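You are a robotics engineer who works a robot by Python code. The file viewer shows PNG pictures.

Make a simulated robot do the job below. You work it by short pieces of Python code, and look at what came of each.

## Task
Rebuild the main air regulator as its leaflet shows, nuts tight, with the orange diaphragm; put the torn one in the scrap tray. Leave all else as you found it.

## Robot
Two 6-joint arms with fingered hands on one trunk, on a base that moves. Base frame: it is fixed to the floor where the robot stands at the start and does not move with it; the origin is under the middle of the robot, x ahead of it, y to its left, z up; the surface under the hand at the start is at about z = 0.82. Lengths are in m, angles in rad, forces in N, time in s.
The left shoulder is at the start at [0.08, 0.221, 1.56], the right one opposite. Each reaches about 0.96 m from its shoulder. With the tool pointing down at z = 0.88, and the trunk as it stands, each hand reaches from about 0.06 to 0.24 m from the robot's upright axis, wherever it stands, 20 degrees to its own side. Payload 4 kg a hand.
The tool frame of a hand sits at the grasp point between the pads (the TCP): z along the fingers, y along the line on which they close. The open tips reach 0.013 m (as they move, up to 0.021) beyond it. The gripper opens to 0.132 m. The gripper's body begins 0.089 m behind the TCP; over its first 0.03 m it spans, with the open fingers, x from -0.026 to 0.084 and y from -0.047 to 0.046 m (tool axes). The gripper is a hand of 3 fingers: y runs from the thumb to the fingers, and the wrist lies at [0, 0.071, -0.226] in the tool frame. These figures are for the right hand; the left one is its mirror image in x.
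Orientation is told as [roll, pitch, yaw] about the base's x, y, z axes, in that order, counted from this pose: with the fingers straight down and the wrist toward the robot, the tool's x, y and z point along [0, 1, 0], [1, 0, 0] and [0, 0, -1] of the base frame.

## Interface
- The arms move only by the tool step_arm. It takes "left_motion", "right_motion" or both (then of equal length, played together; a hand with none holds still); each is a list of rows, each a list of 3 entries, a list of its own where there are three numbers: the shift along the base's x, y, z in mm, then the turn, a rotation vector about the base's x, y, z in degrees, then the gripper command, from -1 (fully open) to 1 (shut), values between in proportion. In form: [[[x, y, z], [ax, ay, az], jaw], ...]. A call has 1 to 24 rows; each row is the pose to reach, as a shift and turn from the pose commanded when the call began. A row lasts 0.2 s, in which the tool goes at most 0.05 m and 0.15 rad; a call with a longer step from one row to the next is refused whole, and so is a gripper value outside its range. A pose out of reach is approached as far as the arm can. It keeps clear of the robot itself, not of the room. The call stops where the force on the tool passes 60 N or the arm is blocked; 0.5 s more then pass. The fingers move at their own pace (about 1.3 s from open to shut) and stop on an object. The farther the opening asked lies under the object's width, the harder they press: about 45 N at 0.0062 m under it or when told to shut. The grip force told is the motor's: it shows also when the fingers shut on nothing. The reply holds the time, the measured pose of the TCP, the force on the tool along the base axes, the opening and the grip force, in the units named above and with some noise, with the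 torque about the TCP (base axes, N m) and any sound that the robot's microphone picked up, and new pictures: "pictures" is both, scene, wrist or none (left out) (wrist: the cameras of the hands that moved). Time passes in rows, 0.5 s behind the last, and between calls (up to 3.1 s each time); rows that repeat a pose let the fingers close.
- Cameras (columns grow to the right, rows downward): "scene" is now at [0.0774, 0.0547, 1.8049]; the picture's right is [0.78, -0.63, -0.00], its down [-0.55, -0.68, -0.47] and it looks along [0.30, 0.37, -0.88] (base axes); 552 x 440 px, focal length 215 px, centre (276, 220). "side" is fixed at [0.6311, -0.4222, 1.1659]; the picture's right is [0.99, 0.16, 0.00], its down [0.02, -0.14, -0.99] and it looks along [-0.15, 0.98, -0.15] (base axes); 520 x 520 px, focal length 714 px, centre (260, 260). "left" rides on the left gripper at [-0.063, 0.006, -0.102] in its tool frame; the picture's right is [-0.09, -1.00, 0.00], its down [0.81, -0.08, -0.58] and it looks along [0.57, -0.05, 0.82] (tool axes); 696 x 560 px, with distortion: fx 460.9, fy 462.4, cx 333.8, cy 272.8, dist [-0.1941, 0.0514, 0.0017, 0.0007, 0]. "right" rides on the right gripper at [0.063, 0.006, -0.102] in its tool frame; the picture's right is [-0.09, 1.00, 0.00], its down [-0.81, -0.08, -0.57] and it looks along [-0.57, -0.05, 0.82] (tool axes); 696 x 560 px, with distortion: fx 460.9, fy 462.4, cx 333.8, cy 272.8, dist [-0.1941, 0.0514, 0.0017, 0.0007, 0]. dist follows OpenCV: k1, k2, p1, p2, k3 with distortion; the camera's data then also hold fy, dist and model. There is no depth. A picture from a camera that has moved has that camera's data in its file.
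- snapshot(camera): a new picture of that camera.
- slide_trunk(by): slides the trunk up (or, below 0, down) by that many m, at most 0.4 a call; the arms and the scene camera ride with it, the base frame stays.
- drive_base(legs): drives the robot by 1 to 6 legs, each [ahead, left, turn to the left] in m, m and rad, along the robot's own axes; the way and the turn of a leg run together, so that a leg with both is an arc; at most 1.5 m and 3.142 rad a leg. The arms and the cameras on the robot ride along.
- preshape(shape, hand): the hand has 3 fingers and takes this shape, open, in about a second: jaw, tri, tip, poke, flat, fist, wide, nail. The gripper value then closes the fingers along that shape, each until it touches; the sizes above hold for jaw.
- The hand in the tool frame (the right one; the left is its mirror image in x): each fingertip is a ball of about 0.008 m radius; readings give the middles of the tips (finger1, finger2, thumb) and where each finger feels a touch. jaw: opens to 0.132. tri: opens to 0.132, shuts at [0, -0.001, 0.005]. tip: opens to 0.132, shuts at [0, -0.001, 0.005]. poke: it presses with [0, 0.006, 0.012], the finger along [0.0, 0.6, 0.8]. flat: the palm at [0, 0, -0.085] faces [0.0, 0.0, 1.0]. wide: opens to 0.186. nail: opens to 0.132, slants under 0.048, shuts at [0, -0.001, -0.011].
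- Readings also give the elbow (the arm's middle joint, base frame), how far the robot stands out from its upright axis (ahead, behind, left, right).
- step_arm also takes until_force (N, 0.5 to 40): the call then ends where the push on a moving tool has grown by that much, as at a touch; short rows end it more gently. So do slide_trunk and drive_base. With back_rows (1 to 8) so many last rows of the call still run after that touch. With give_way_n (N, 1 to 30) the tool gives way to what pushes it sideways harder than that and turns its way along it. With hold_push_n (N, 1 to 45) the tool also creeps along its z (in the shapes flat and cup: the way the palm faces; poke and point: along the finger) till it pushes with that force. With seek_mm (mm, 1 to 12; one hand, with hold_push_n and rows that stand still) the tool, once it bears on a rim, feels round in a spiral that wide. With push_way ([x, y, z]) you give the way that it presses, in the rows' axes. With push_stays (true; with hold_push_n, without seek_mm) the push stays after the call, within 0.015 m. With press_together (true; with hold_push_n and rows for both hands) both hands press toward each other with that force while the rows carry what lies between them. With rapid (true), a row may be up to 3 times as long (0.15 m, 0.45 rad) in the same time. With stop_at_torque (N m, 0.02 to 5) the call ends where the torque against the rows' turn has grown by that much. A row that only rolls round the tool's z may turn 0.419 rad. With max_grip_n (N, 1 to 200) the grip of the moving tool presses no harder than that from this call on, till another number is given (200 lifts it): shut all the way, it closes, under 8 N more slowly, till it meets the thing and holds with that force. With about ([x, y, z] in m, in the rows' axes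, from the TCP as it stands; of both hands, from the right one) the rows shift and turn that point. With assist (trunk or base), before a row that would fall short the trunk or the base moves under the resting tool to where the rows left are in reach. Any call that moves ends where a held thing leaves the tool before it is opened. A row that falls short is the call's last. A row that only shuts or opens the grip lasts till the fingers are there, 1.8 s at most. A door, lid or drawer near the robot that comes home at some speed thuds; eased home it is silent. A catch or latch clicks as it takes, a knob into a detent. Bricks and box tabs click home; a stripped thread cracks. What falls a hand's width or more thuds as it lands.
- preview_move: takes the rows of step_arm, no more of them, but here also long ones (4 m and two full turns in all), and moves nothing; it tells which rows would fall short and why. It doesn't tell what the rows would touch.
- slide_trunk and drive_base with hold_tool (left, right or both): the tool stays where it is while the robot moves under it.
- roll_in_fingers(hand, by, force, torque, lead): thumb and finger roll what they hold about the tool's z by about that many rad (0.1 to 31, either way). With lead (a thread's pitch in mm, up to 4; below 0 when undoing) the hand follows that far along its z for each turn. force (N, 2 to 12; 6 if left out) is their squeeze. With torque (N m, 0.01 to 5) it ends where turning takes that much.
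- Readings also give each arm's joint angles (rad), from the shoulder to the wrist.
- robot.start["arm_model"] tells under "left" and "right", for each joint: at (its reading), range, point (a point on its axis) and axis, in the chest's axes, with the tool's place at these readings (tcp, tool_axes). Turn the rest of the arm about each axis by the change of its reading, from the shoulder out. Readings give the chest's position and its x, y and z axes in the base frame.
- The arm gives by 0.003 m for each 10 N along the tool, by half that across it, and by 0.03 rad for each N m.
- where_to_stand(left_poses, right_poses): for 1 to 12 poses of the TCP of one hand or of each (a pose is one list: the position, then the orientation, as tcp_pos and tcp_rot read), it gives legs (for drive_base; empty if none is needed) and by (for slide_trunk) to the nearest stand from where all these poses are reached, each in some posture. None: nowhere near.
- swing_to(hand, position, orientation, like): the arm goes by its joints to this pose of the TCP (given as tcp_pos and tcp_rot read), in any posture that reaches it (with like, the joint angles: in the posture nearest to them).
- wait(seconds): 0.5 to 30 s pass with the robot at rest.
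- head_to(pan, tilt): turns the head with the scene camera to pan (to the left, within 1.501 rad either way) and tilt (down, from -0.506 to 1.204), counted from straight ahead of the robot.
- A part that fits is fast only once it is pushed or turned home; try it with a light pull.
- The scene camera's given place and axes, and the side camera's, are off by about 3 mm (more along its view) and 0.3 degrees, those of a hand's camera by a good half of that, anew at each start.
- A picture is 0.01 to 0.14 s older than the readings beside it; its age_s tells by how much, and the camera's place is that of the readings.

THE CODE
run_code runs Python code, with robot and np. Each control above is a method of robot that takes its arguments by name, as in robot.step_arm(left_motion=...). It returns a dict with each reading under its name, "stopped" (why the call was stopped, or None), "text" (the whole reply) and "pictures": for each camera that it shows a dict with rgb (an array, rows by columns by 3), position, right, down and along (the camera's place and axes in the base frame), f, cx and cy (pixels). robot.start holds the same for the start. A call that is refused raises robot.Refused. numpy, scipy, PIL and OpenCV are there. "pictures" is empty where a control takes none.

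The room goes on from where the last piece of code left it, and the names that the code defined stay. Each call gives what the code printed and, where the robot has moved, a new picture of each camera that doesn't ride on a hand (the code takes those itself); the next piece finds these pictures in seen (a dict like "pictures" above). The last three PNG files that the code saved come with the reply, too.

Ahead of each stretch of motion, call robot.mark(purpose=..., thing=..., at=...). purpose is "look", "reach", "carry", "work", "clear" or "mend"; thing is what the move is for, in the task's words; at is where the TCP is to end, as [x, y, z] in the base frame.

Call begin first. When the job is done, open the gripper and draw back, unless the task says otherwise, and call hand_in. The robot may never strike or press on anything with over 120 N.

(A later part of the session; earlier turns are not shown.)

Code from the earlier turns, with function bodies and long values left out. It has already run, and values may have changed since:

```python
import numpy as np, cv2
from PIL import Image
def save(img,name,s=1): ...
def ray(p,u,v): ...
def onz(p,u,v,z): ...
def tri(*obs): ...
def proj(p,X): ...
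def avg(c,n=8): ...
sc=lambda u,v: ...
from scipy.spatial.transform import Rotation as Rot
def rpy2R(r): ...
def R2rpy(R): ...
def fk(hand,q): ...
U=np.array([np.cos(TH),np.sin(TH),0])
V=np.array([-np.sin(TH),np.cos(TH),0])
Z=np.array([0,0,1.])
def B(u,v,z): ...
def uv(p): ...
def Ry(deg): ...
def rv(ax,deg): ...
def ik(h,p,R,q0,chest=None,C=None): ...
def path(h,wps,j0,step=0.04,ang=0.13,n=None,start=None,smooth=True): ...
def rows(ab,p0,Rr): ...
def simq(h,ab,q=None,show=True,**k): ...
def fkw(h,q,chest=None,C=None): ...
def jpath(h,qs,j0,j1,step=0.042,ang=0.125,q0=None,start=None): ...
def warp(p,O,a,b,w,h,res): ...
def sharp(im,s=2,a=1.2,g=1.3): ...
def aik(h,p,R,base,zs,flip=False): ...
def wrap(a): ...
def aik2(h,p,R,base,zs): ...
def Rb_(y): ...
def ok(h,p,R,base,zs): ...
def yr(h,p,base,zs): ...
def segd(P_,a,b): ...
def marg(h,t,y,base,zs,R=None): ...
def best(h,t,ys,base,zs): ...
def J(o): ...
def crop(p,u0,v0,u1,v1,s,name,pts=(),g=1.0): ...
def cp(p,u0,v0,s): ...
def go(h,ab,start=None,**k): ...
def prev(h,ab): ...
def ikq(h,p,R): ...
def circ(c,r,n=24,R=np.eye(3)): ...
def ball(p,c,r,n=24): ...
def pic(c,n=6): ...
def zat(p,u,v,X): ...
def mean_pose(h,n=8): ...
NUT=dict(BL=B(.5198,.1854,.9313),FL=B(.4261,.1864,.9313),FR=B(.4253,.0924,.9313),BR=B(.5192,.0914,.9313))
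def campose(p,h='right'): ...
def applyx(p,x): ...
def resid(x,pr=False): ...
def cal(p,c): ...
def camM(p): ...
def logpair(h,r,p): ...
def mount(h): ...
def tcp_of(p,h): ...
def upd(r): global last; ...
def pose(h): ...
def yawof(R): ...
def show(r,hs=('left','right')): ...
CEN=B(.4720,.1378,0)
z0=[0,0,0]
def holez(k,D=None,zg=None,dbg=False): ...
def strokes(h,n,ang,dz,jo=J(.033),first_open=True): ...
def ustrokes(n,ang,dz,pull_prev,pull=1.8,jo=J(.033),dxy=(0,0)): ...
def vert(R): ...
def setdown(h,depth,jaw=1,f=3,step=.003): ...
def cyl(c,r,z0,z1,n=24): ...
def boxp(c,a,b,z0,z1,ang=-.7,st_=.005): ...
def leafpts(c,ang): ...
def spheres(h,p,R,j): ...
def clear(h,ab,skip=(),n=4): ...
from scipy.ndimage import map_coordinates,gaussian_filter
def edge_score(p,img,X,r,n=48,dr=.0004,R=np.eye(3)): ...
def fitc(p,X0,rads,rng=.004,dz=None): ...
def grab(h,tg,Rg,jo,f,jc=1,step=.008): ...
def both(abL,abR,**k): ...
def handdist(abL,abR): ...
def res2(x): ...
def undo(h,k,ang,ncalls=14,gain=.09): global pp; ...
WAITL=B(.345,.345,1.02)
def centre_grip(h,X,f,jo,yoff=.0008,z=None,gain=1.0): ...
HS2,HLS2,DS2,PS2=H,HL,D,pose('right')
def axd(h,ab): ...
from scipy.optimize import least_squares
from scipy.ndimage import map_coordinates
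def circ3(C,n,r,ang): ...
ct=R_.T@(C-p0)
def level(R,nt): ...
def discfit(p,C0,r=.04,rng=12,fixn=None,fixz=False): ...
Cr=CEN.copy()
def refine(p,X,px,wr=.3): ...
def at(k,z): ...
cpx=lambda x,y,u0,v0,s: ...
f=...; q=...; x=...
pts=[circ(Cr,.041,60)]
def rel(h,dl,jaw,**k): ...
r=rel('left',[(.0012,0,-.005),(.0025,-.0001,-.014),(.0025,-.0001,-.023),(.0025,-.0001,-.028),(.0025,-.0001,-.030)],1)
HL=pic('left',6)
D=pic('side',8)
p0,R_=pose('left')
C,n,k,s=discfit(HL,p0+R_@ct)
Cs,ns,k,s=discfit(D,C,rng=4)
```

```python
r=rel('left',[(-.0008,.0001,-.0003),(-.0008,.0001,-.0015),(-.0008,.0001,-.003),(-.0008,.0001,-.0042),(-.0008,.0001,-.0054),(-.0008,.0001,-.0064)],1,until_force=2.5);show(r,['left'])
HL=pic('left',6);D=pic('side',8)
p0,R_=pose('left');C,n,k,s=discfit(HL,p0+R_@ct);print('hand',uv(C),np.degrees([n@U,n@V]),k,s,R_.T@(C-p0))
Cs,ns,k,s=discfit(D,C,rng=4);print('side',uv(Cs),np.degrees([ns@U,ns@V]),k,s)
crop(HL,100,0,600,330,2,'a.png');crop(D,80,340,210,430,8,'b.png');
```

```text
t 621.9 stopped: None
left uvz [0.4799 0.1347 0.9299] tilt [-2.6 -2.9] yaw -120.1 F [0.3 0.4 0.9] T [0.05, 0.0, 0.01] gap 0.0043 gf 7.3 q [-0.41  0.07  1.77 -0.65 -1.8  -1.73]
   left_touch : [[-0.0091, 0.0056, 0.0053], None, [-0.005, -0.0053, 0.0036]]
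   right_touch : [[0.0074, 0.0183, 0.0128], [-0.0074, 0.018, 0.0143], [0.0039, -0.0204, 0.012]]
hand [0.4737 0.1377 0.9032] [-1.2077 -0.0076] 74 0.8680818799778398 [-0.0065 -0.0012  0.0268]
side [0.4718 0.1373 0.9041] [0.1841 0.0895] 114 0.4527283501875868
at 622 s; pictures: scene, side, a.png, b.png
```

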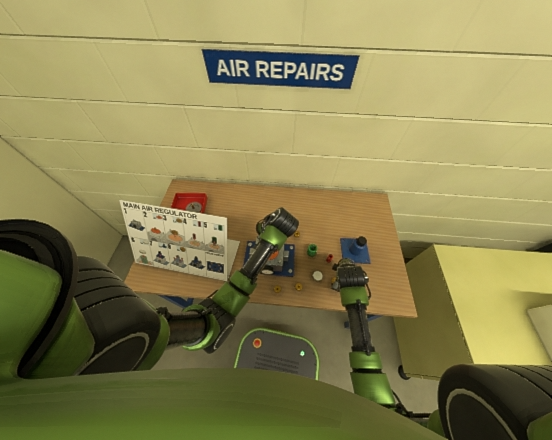

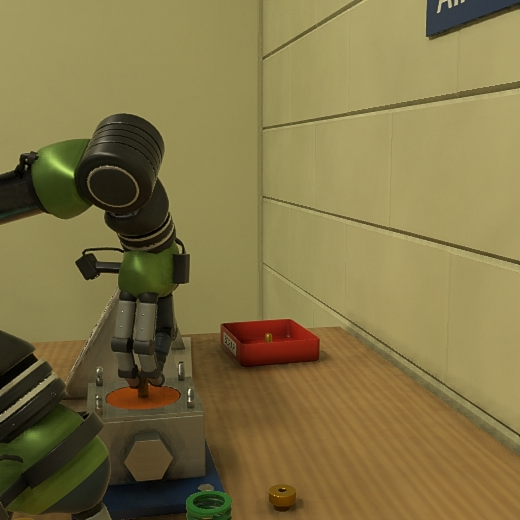

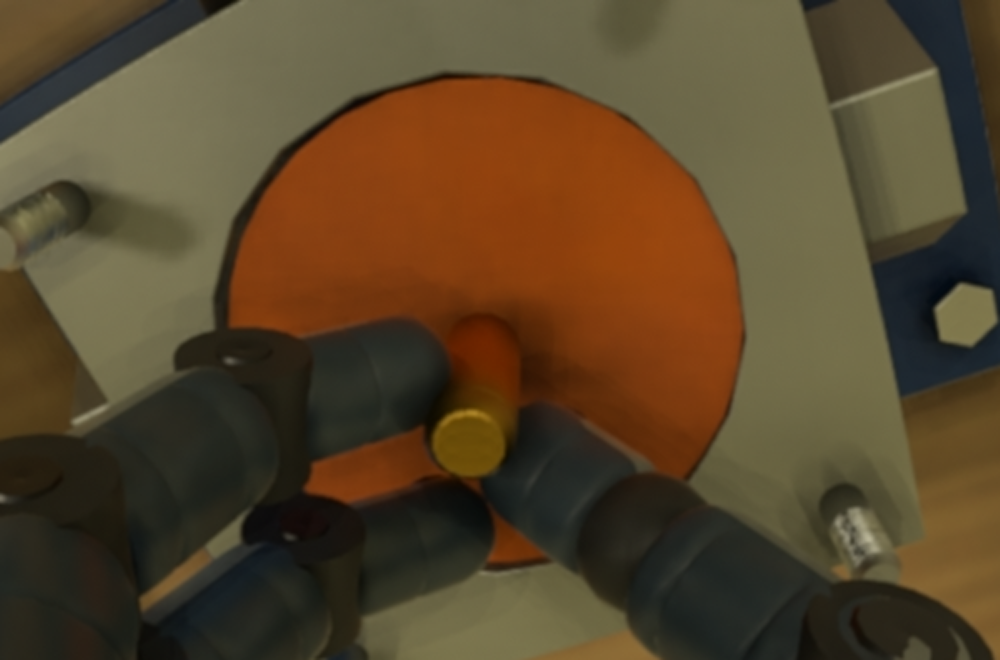

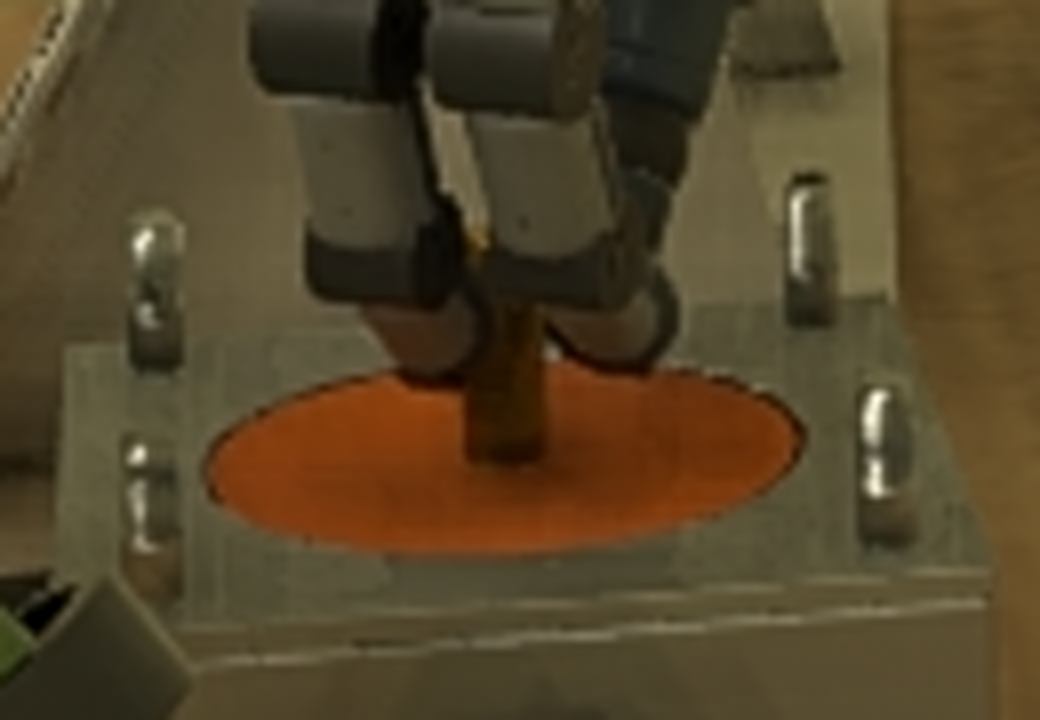

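```python
pL,RL=pose('left');pR,RR=pose('right')
print(uv(PS2[0]),yawof(PS2[1]),np.degrees([PS2[1][:,2]@U,PS2[1][:,2]@V]))
jo=J(.034)
abL=[(pL,RL,jo)]+path('left',[(pL+Z*.03,RL,jo),(B(.44,.19,1.005),Rb_(-128),jo),(WAITL,Rb_(-140),jo)],jo,step=.04)
print(len(abL),axd('left',abL),clear('left',abL,skip=('new',)));prev('left',abL)
Rz=lambda d:Rot.from_euler('z',d,degrees=True).as_matrix()
yR=yawof(RR)
RS=Rz(-185-yR)@RR;print(np.degrees([RS[:,2]@U,RS[:,2]@V]))
tgS=PS2[0].copy();tgS[2]=.9645
abR=path('right',[(pR+Z*.05+V*.004,RR,1),(B(.425,-.04,.965),Rz(5)@RR,1),(tgS+Z*.008-V*.02,RS,1),(tgS,RS,1)],1,step=.022)
print(len(abR),clear('right',abR,skip=('new',)));prev('right',abR)
print(handdist(abL,[(pR,RR,1)]*1+abR))
for p,R,j in abR: print(uv(p),end=' ')
```

```text
[0.4738 0.1367 0.9654] -184.91696365068395 [-1.7541  0.3161]
10 [0.171, 0.175, 0.185, 0.19, 0.187, 0.185, 0.188, 0.196, 0.209, 0.218] [(0.01, 'body', 'tip', 0), (0.015, 'studs', 'k2', 0), (0.035, 'leaf', 'k2', 5), (0.132, 'nBR', 'tip', 0)]
10 every row is in reach
[-1.9141  0.223 ]
20 [(0.037, 'studs', 'tip', 15), (0.04, 'cap', 'tip', 0), (0.045, 'body', 'tip', 19), (0.051, 'red', 'mid', 0)]
20 right hand would fall short: row 14, 15, 16, 17, 18, 19, 20 (row 14: the arm would meet the other arm; short by 0.023 m and 0.017 rad; the last pose is in reach with the trunk moved by -0.25 m; with assist the robot looks for a place from which the rows are in reach)
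(np.float64(0.101), 20, 'wrist', 'wrist')
[ 0.386  -0.1489  0.8564] [ 0.3859 -0.1475  0.877 ] [ 0.3862 -0.1454  0.8942] [ 0.3878 -0.1402  0.9082] [ 0.3918 -0.1291  0.922 ] [ 0.3976 -0.1136  0.9349] [ 0.4045 -0.0953  0.9462] [ 0.4119 -0.0756  0.9555] [ 0.4191 -0.0561  0.962 ] [ 0.4256 -0.0384  0.9652] [ 0.4317 -0.0211  0.9667] [ 0.4381 -0.003   0.9681] [0.4445 0.0157 0.9694] [0.4508 0.0348 0.9704] [0.4569 0.054  0.9712] [0.4626 0.073  0.9719] [0.4678 0.0917 0.9723] [0.4723 0.1099 0.9725] [0.4744 0.1276 0.9691] [0.4738 0.1367 0.9645]
at 622 s; pictures: scene, side
```

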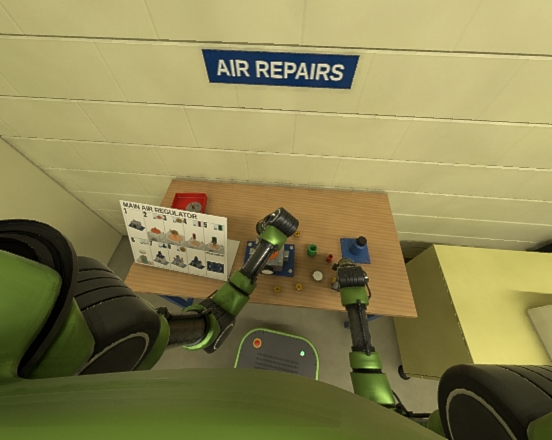

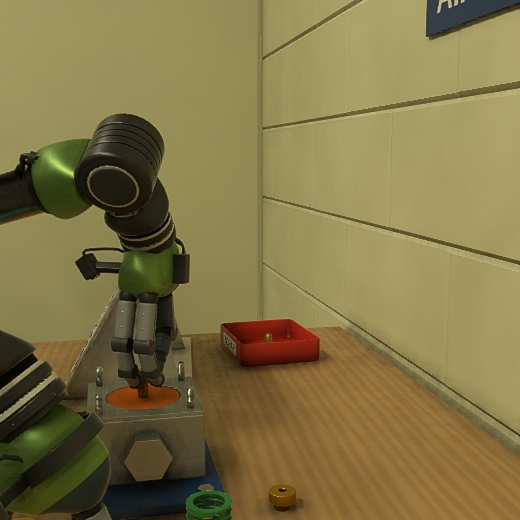

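```python
robot.mark(purpose='clear',thing='orange diaphragm',at=WAITL.tolist())
r=go('left',abL);show(r,['left'])
HL=pic('left',6);D=pic('side',8);DN=D;HLN=HL
Image.fromarray(np.clip(HL['rgb'],0,255).astype(np.uint8)).save('a.png');crop(D,80,340,210,430,8,'b.png');
Cs,ns,k,s=discfit(D,Cs,rng=4);print('side',uv(Cs),np.degrees([ns@U,ns@V]),k,s)
```

```text
t 625.4 stopped: None
left uvz [0.3452 0.3475 1.0188] tilt [-0.22 -0.03] yaw -139.6 F [ 0.3 -0.2  0.8] T [0.0, 0.03, -0.02] gap 0.0349 gf 0.0 q [ 0.17 -0.48  2.5  -0.4  -1.45 -2.56]
   right_touch : [[0.0069, 0.0175, 0.0135], [-0.0073, 0.0177, 0.014], [0.0036, -0.0201, 0.0119]]
side [0.4718 0.1383 0.904 ] [ 0.0344 -0.1616] 114 0.098884225170435
at 625 s; pictures: scene, side, a.png, b.png
```

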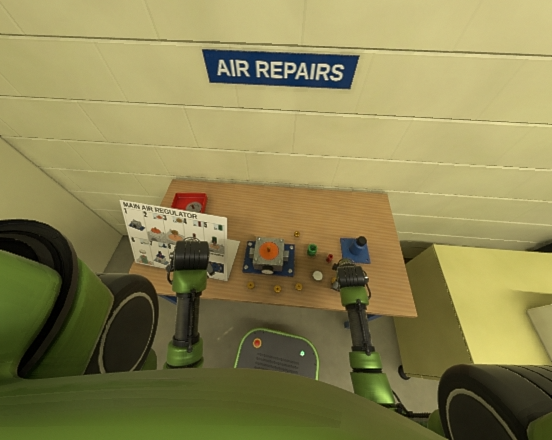

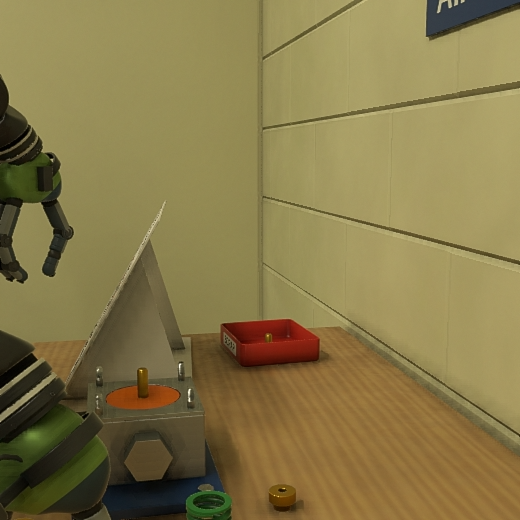

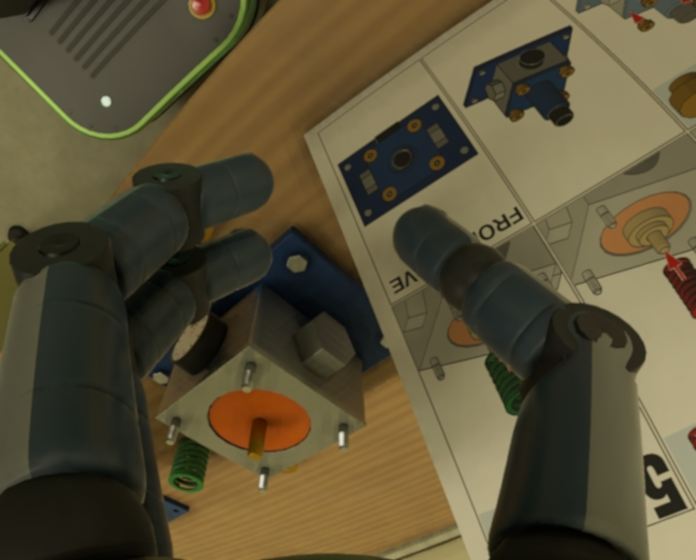

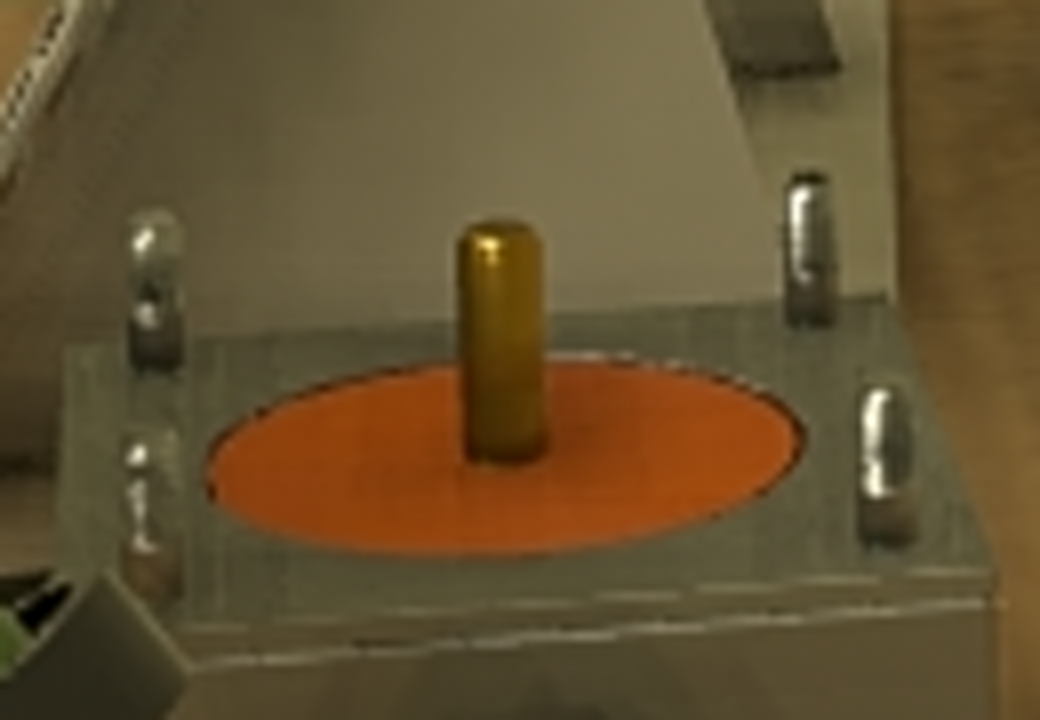

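```python
pR,RR=pose('right');yR=yawof(RR);RS=Rz(-185-yR)@RR
tgS=PS2[0].copy();tgS[2]=.962
abR=path('right',[(pR+Z*.05+V*.004,RR,1),(B(.425,-.04,.965),Rz(5)@RR,1),(tgS+Z*.01-V*.02,RS,1),(tgS,RS,1)],1,step=.024)
assert prev('right',abR)
robot.mark(purpose='carry',thing='brass seat',at=B(.4738,.1367,.924).tolist())
r=go('right',abR);show(r,['right'])
HR=pic('right',6);HL=pic('left',6);D=pic('side',8)
im=np.hstack([crop(HR,230,100,470,320,3,None),crop(HS2,230,100,470,320,3,None)]);Image.fromarray(im).save('a.png')
im=np.hstack([crop(D,95,310,195,420,7,None),crop(DS2,95,310,195,420,7,None)]);Image.fromarray(im).save('b.png')
im=crop(HL,170,360,350,560,5,'c.png')
```

```text
18 every row is in reach
t 629.4 stopped: None
right uvz [0.471  0.1359 0.9602] tilt [-1.98  0.24] yaw -185.4 F [ 0.3  0.3 -1.3] T [-0.02, 0.01, -0.04] gap 0.0262 gf 22.0 q [-0.81  0.22  1.65 -0.46 -1.39 -2.39]
   right_touch : [[0.0074, 0.0178, 0.0134], [-0.0072, 0.0176, 0.0137], [0.0013, -0.0194, 0.0113]]
at 629 s; pictures: scene, side, a.png, b.png, c.png
```

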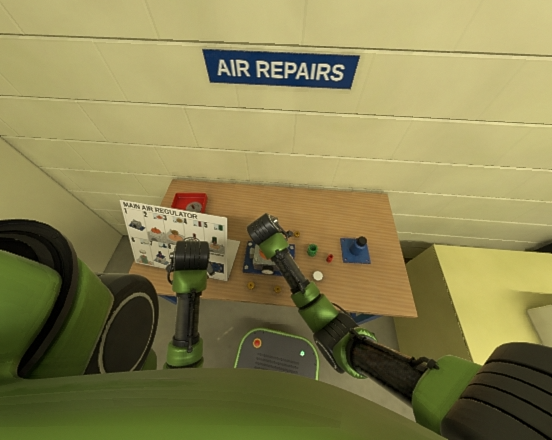

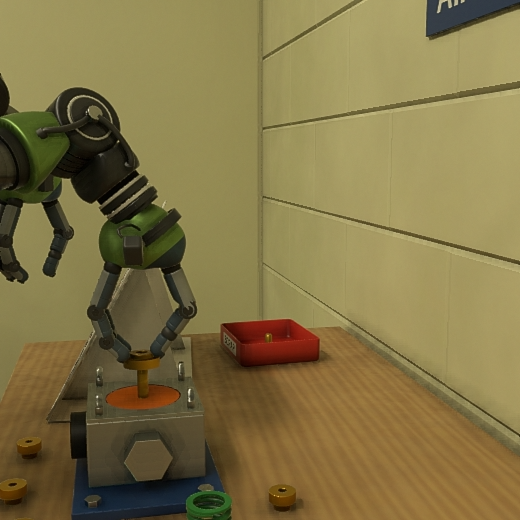

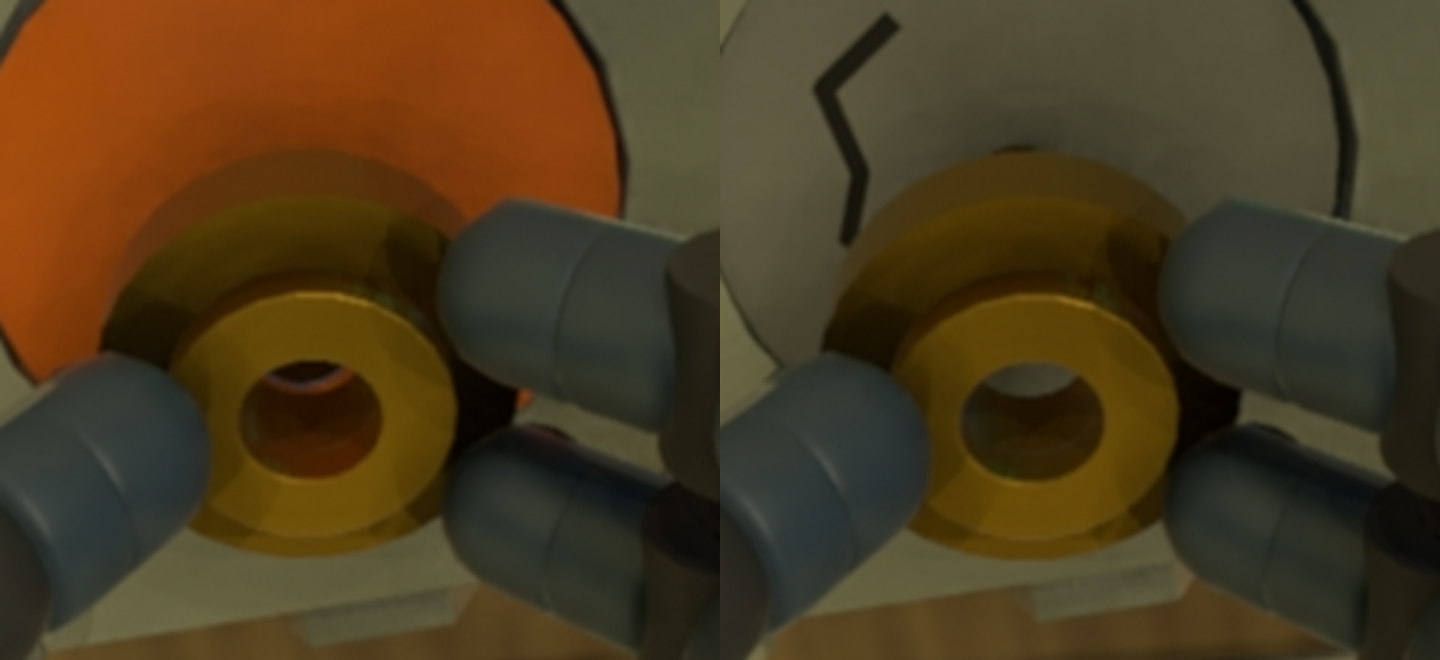

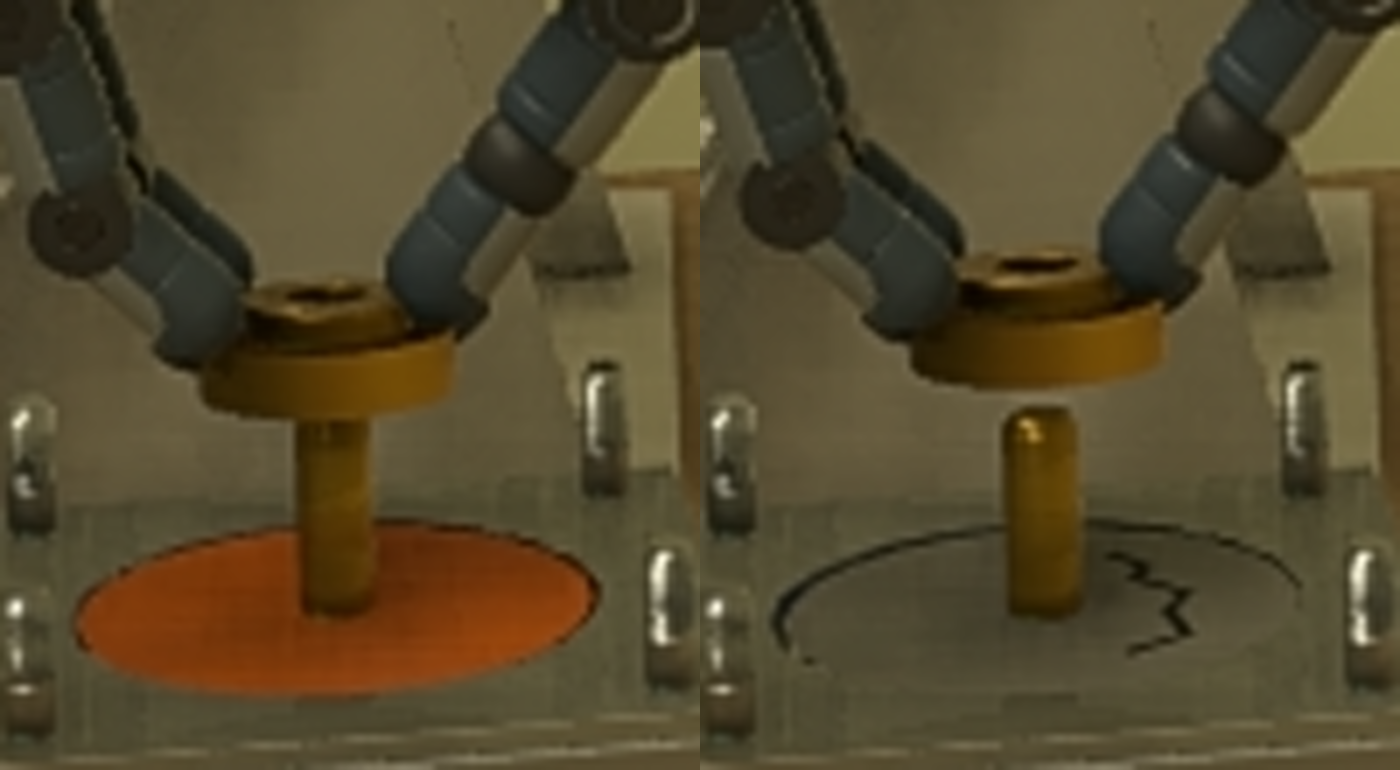

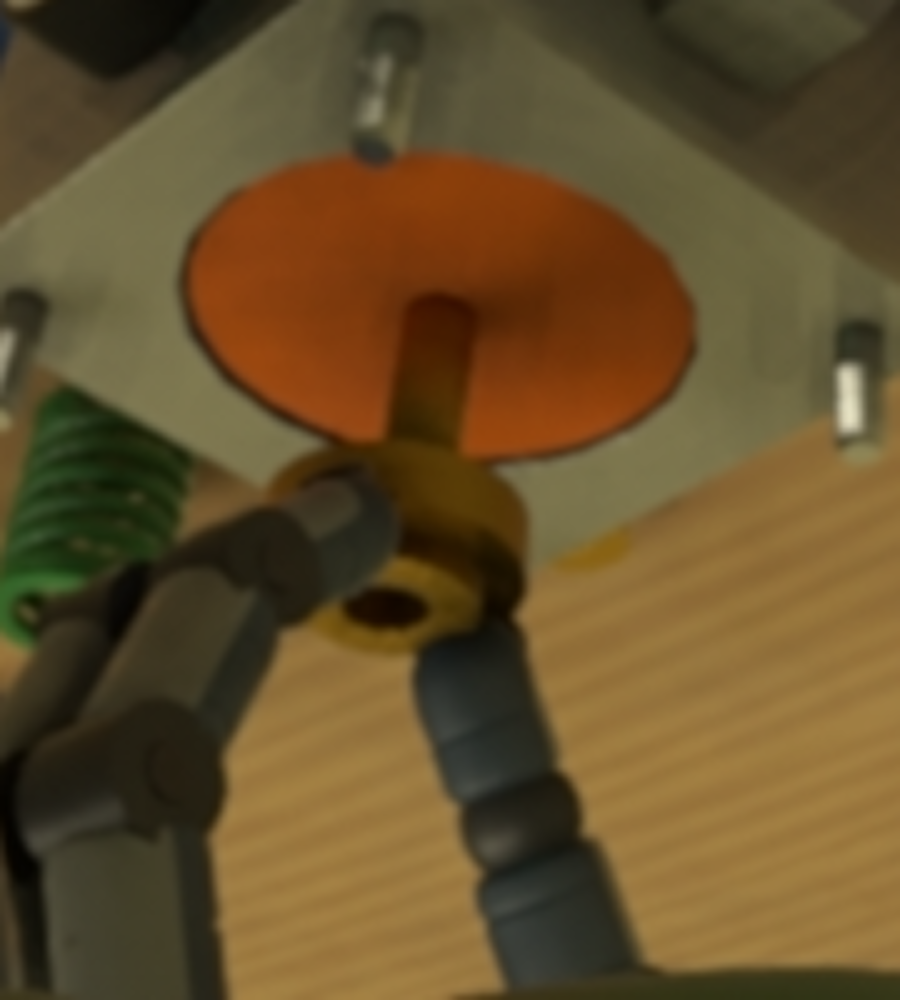

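```python
Cd=B(.4718,.138,.904)
def lat(p,X,Y):
    # lateral offset of Y against X seen from camera p: direction and value
    d=X-np.array(p['position']);d[2]=0;d/=np.linalg.norm(d);n=np.cross(Z,d);return n,(Y-X)@n
out=[]
for nm,p in (('side',D),('left',HL),('right',HR)):
    C,n,k,s=discfit(p,Cd,rng=4 if nm=='side' else 8,fixn=Z,fixz=(nm!='right'));print(nm,'disc',uv(C),k,round(s,2))
    zt=.9602-.020+.014+(C[2]-.904)*0
    X0=C.copy();X0[2]=zt
    if nm=='right':
        best=None
        for z in np.arange(zt-.004,zt+.004,.0005):
            X0[2]=z;X,sc=fitc(p,X0,[.013,.0065],rng=.004)
            if best is None or sc>best[1]: best=(X,sc)
        X,sc=best
    elif nm=='left': X,sc=fitc(p,X0,[.0065,.013,.02,.02],rng=.005,dz=[0,0,-.004,-.014])
    else: X,sc=fitc(p,X0,[.0065,.013,.02,.02],rng=.005,dz=[0,0,-.004,-.014])
    n_,v_=lat(p,C,X);print('  seat',uv(X),round(sc,2),'diff',(uv(X-C)*1000).round(2),'lat',uv(n_),round(v_*1000,2));out.append((p,C,X))
ims=[]
for (p,C,X),bx,s in zip(out,((110,335,180,415),(200,380,320,517),(230,100,470,374)),(9,5.25,2.63)):
    pts=[circ(X,.013,20),circ(X,.0065,12),circ(X-Z*.004,.02,24),circ(X-Z*.014,.02,24),circ(C,.006,12),circ(C,.04,40)]
    ims.append(cv2.resize(crop(p,*bx,s,None,pts),(630,720)))
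Image.fromarray(np.hstack(ims)).save('a.png')
```

```text
side disc [0.4718 0.1381 0.904 ] 114 0.11
  seat [0.4713 0.1385 0.9542] 10.13 diff [-0.5   0.43 50.2 ] lat [-0.9984  0.0559  0.    ] 0.52
left disc [0.4727 0.138  0.904 ] 113 0.43
  seat [0.4722 0.1361 0.9542] 12.43 diff [-0.5  -1.93 50.2 ] lat [ 0.8265  0.563  -0.    ] -1.5
right disc [0.4718 0.1376 0.9038] 72 0.79
  seat [0.4712 0.1359 0.9542] 12.2 diff [-0.64 -1.75 50.39] lat [-0.9895  0.1446  0.    ] 0.38
at 629 s; pictures: a.png
```

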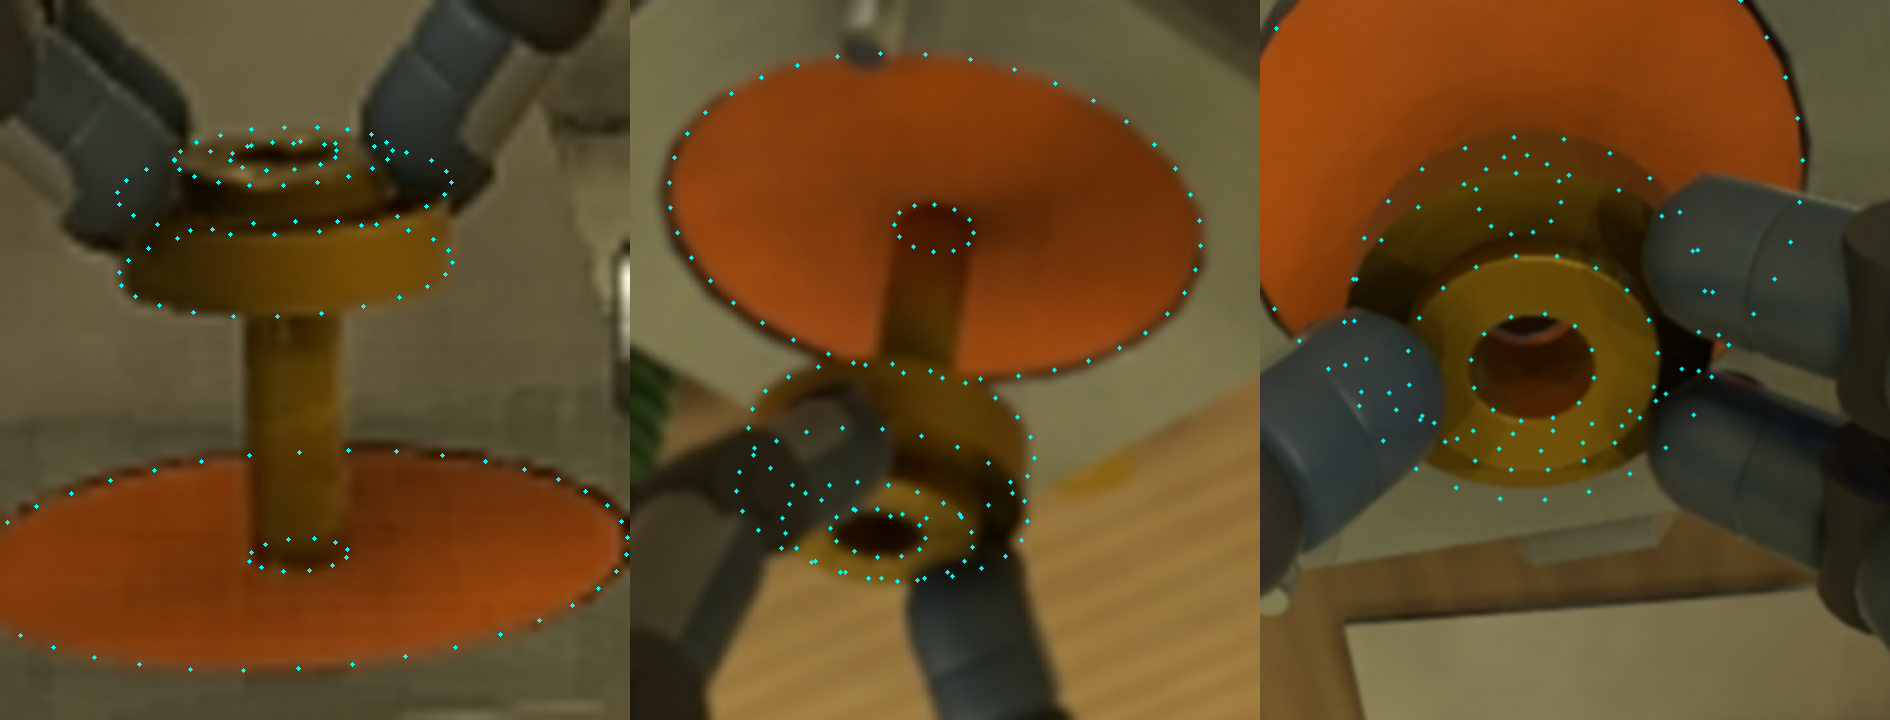

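```python
a,b=.00055,.0018
r=rel('right',[(a,b,-.0005),(a,b,-.002),(a,b,-.004),(a,b,-.006),(a,b,-.008),(a,b,-.011),(a,b,-.015),(a,b,-.02),(a,b,-.025),(a,b,-.03),(a,b,-.033),(a,b,-.035),(a,b,-.037)],1,until_force=3);show(r,['right'])
HR=pic('right',6);HL=pic('left',6);D=pic('side',8)
ims=[cv2.resize(crop(p,*bx,s,None),(630,720)) for p,bx,s in zip((D,HL,HR),((105,340,185,431),(200,370,320,507),(200,60,500,403)),(8,5.25,2.1))]
Image.fromarray(np.hstack(ims)).save('a.png')
```

```text
t 631.3 stopped: stopped in row 7 (right hand): the force on the tool changed by as much as was asked; the commanded pose now lies on the row's line, as far along as the tool got
right uvz [0.4736 0.138  0.9551] tilt [-2.03  0.43] yaw -185.3 F [-0.4 -0.  -0.5] T [0.0, -0.03, 0.02] gap 0.0262 gf 22.0 q [-0.81  0.23  1.63 -0.45 -1.37 -2.39]
   right_touch : [[0.0069, 0.0181, 0.0125], [-0.008, 0.0169, 0.0137], [0.0021, -0.0202, 0.0113]]
   stopped in row 7 (right hand) : the force on the tool changed by as much as was asked; the commanded pose now lies on the row's line, as far along as the tool got
at 631 s; pictures: scene, side, a.png
```

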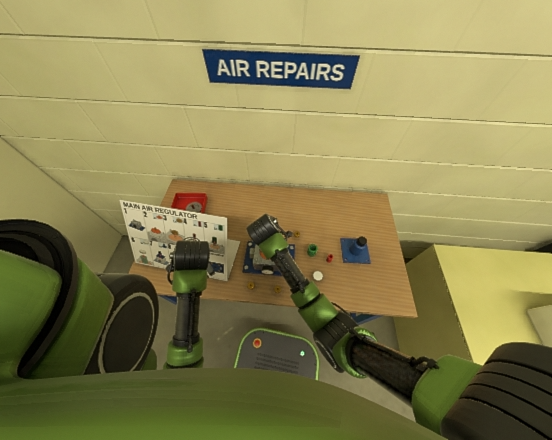

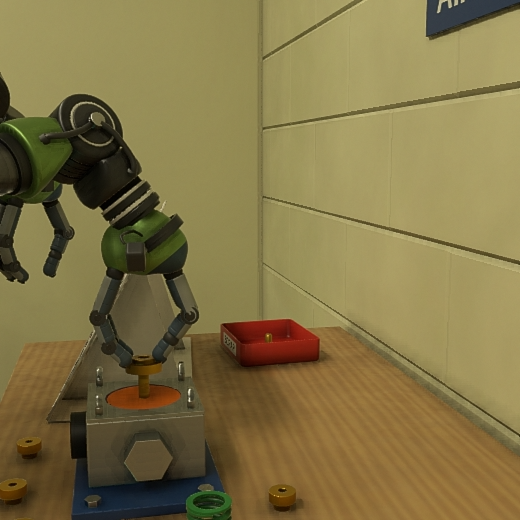

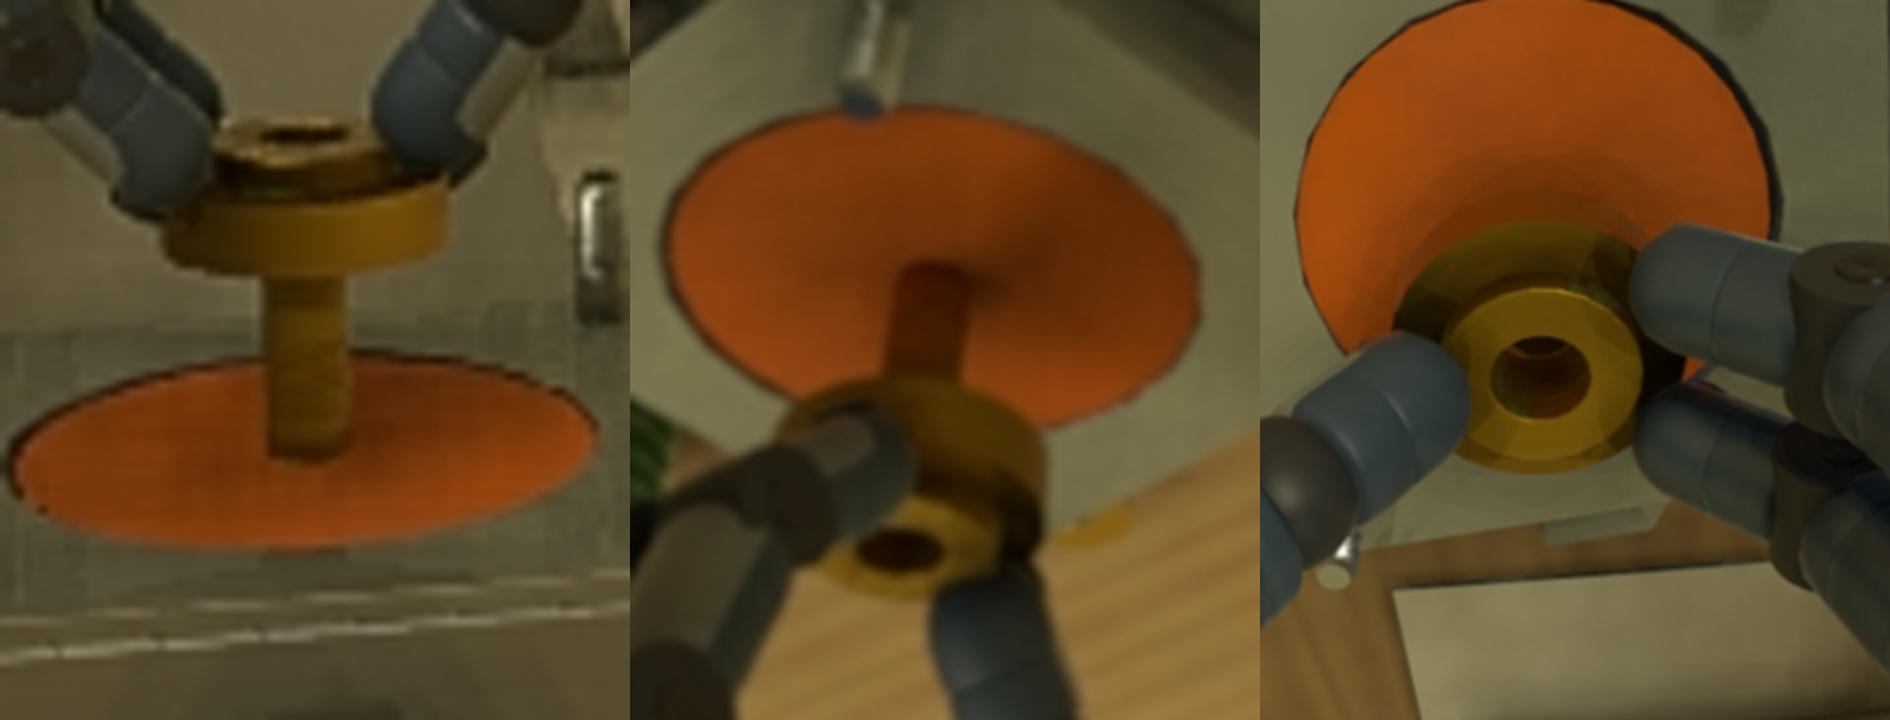

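```python
def seatoff(zt,draw=True):
    out=[]
    for nm,p in (('side',D),('left',HL),('right',HR)):
        C,n,k,s=discfit(p,Cd,rng=4 if nm=='side' else 8,fixn=Z,fixz=(nm!='right'));print(nm,'disc',uv(C),k,round(s,2))
        X0=C.copy();X0[2]=zt
        if nm=='right':
            best=None
            for z in np.arange(zt-.003,zt+.003,.0003):
                X0[2]=z;X,sc=fitc(p,X0,[.013,.0065],rng=.003)
                if best is None or sc>best[1]: best=(X,sc)
            X,sc=best
        else: X,sc=fitc(p,X0,[.0063,.0128,.0193,.0193],rng=.004,dz=[0,0,-.004,-.014])
        n_,v_=lat(p,C,X);print('  seat',uv(X),round(sc,2),'diff',(uv(X-C)*1000).round(2),'lat',uv(n_),round(v_*1000,2));out.append((p,C,X))
    ims=[]
    for (p,C,X),bx,s in zip(out,((110,335,180,415),(200,380,320,517),(230,100,470,374)),(9,5.25,2.63)):
        pts=[circ(X,.0128,20),circ(X,.0063,12),circ(X-Z*.004,.0193,24),circ(X-Z*.014,.0193,24),circ(C,.006,12),circ(C+Z*.0315,.005,12),circ(C,.04,40)]
        ims.append(cv2.resize(crop(p,*bx,s,None,pts),(630,720)))
    Image.fromarray(np.hstack(ims)).save('a.png')
seatoff(.9491)
```

```text
side disc [0.4725 0.1376 0.904 ] 113 0.14
  seat [0.4732 0.136  0.9491] 10.83 diff [ 0.74 -1.54 45.1 ] lat [-0.9984  0.0569  0.    ] -0.82
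left disc [0.4733 0.1374 0.904 ] 108 0.92
  seat [0.4736 0.1387 0.9491] 12.33 diff [ 0.29  1.34 45.1 ] lat [ 0.8267  0.5627 -0.    ] 1.0
right disc [0.4731 0.1375 0.9043] 72 0.93
  seat [0.4737 0.1381 0.9491] 12.67 diff [ 0.59  0.6  44.84] lat [-0.992   0.1262  0.    ] -0.51
at 631 s; pictures: a.png
```

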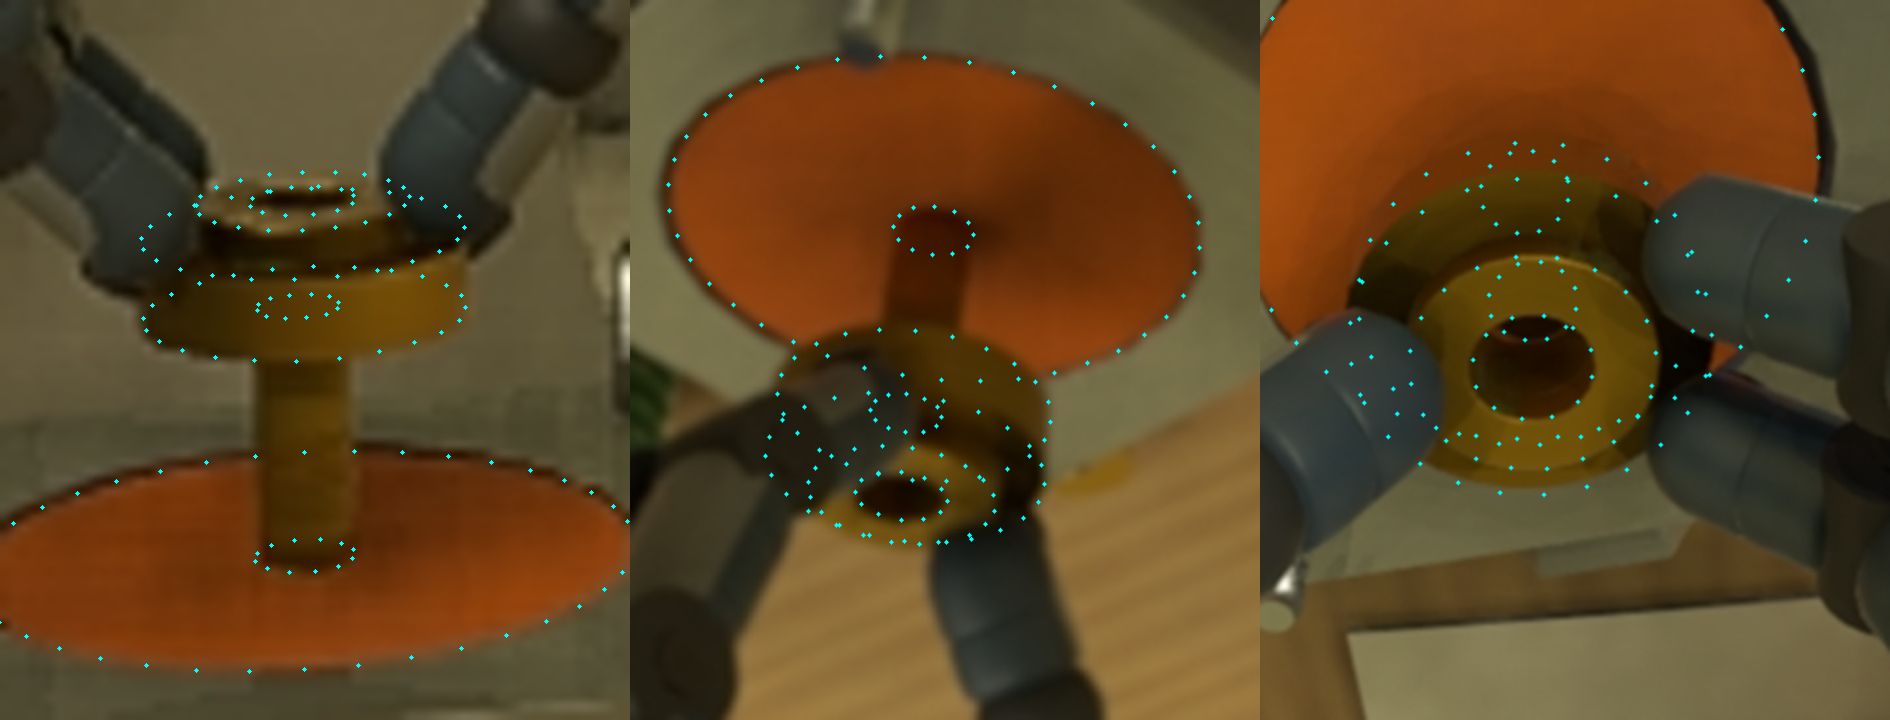

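```python
a,b=-.0011,-.0006
r=rel('right',[(a,b,0),(a,b,-.001),(a,b,-.003),(a,b,-.005),(a,b,-.008),(a,b,-.012),(a,b,-.016),(a,b,-.02),(a,b,-.024),(a,b,-.027),(a,b,-.03),(a,b,-.032)],1,until_force=4);show(r,['right'])
def three(zs=0):
    global HR,HL,D
    HR=pic('right',6);HL=pic('left',6);D=pic('side',8)
    ims=[cv2.resize(crop(p,*bx,s,None),(630,720)) for p,bx,s in zip((D,HL,HR),((95,320-zs,195,434-zs),(185,365,335,536),(200,60,500,403)),(6.3,4.2,2.1))]
    Image.fromarray(np.hstack(ims)).save('a.png')
three()
```

```text
t 634.0 stopped: None
right uvz [0.4717 0.1385 0.9267] tilt [-2.04  0.44] yaw -185.3 F [-0.5 -1.2  1.9] T [0.04, 0.03, 0.0] gap 0.0262 gf 22.4 q [-0.81  0.22  1.56 -0.46 -1.3  -2.35]
   right_touch : [[0.0075, 0.0178, 0.0125], [-0.007, 0.0169, 0.0136], [0.0018, -0.0205, 0.012]]
at 634 s; pictures: scene, side, a.png
```

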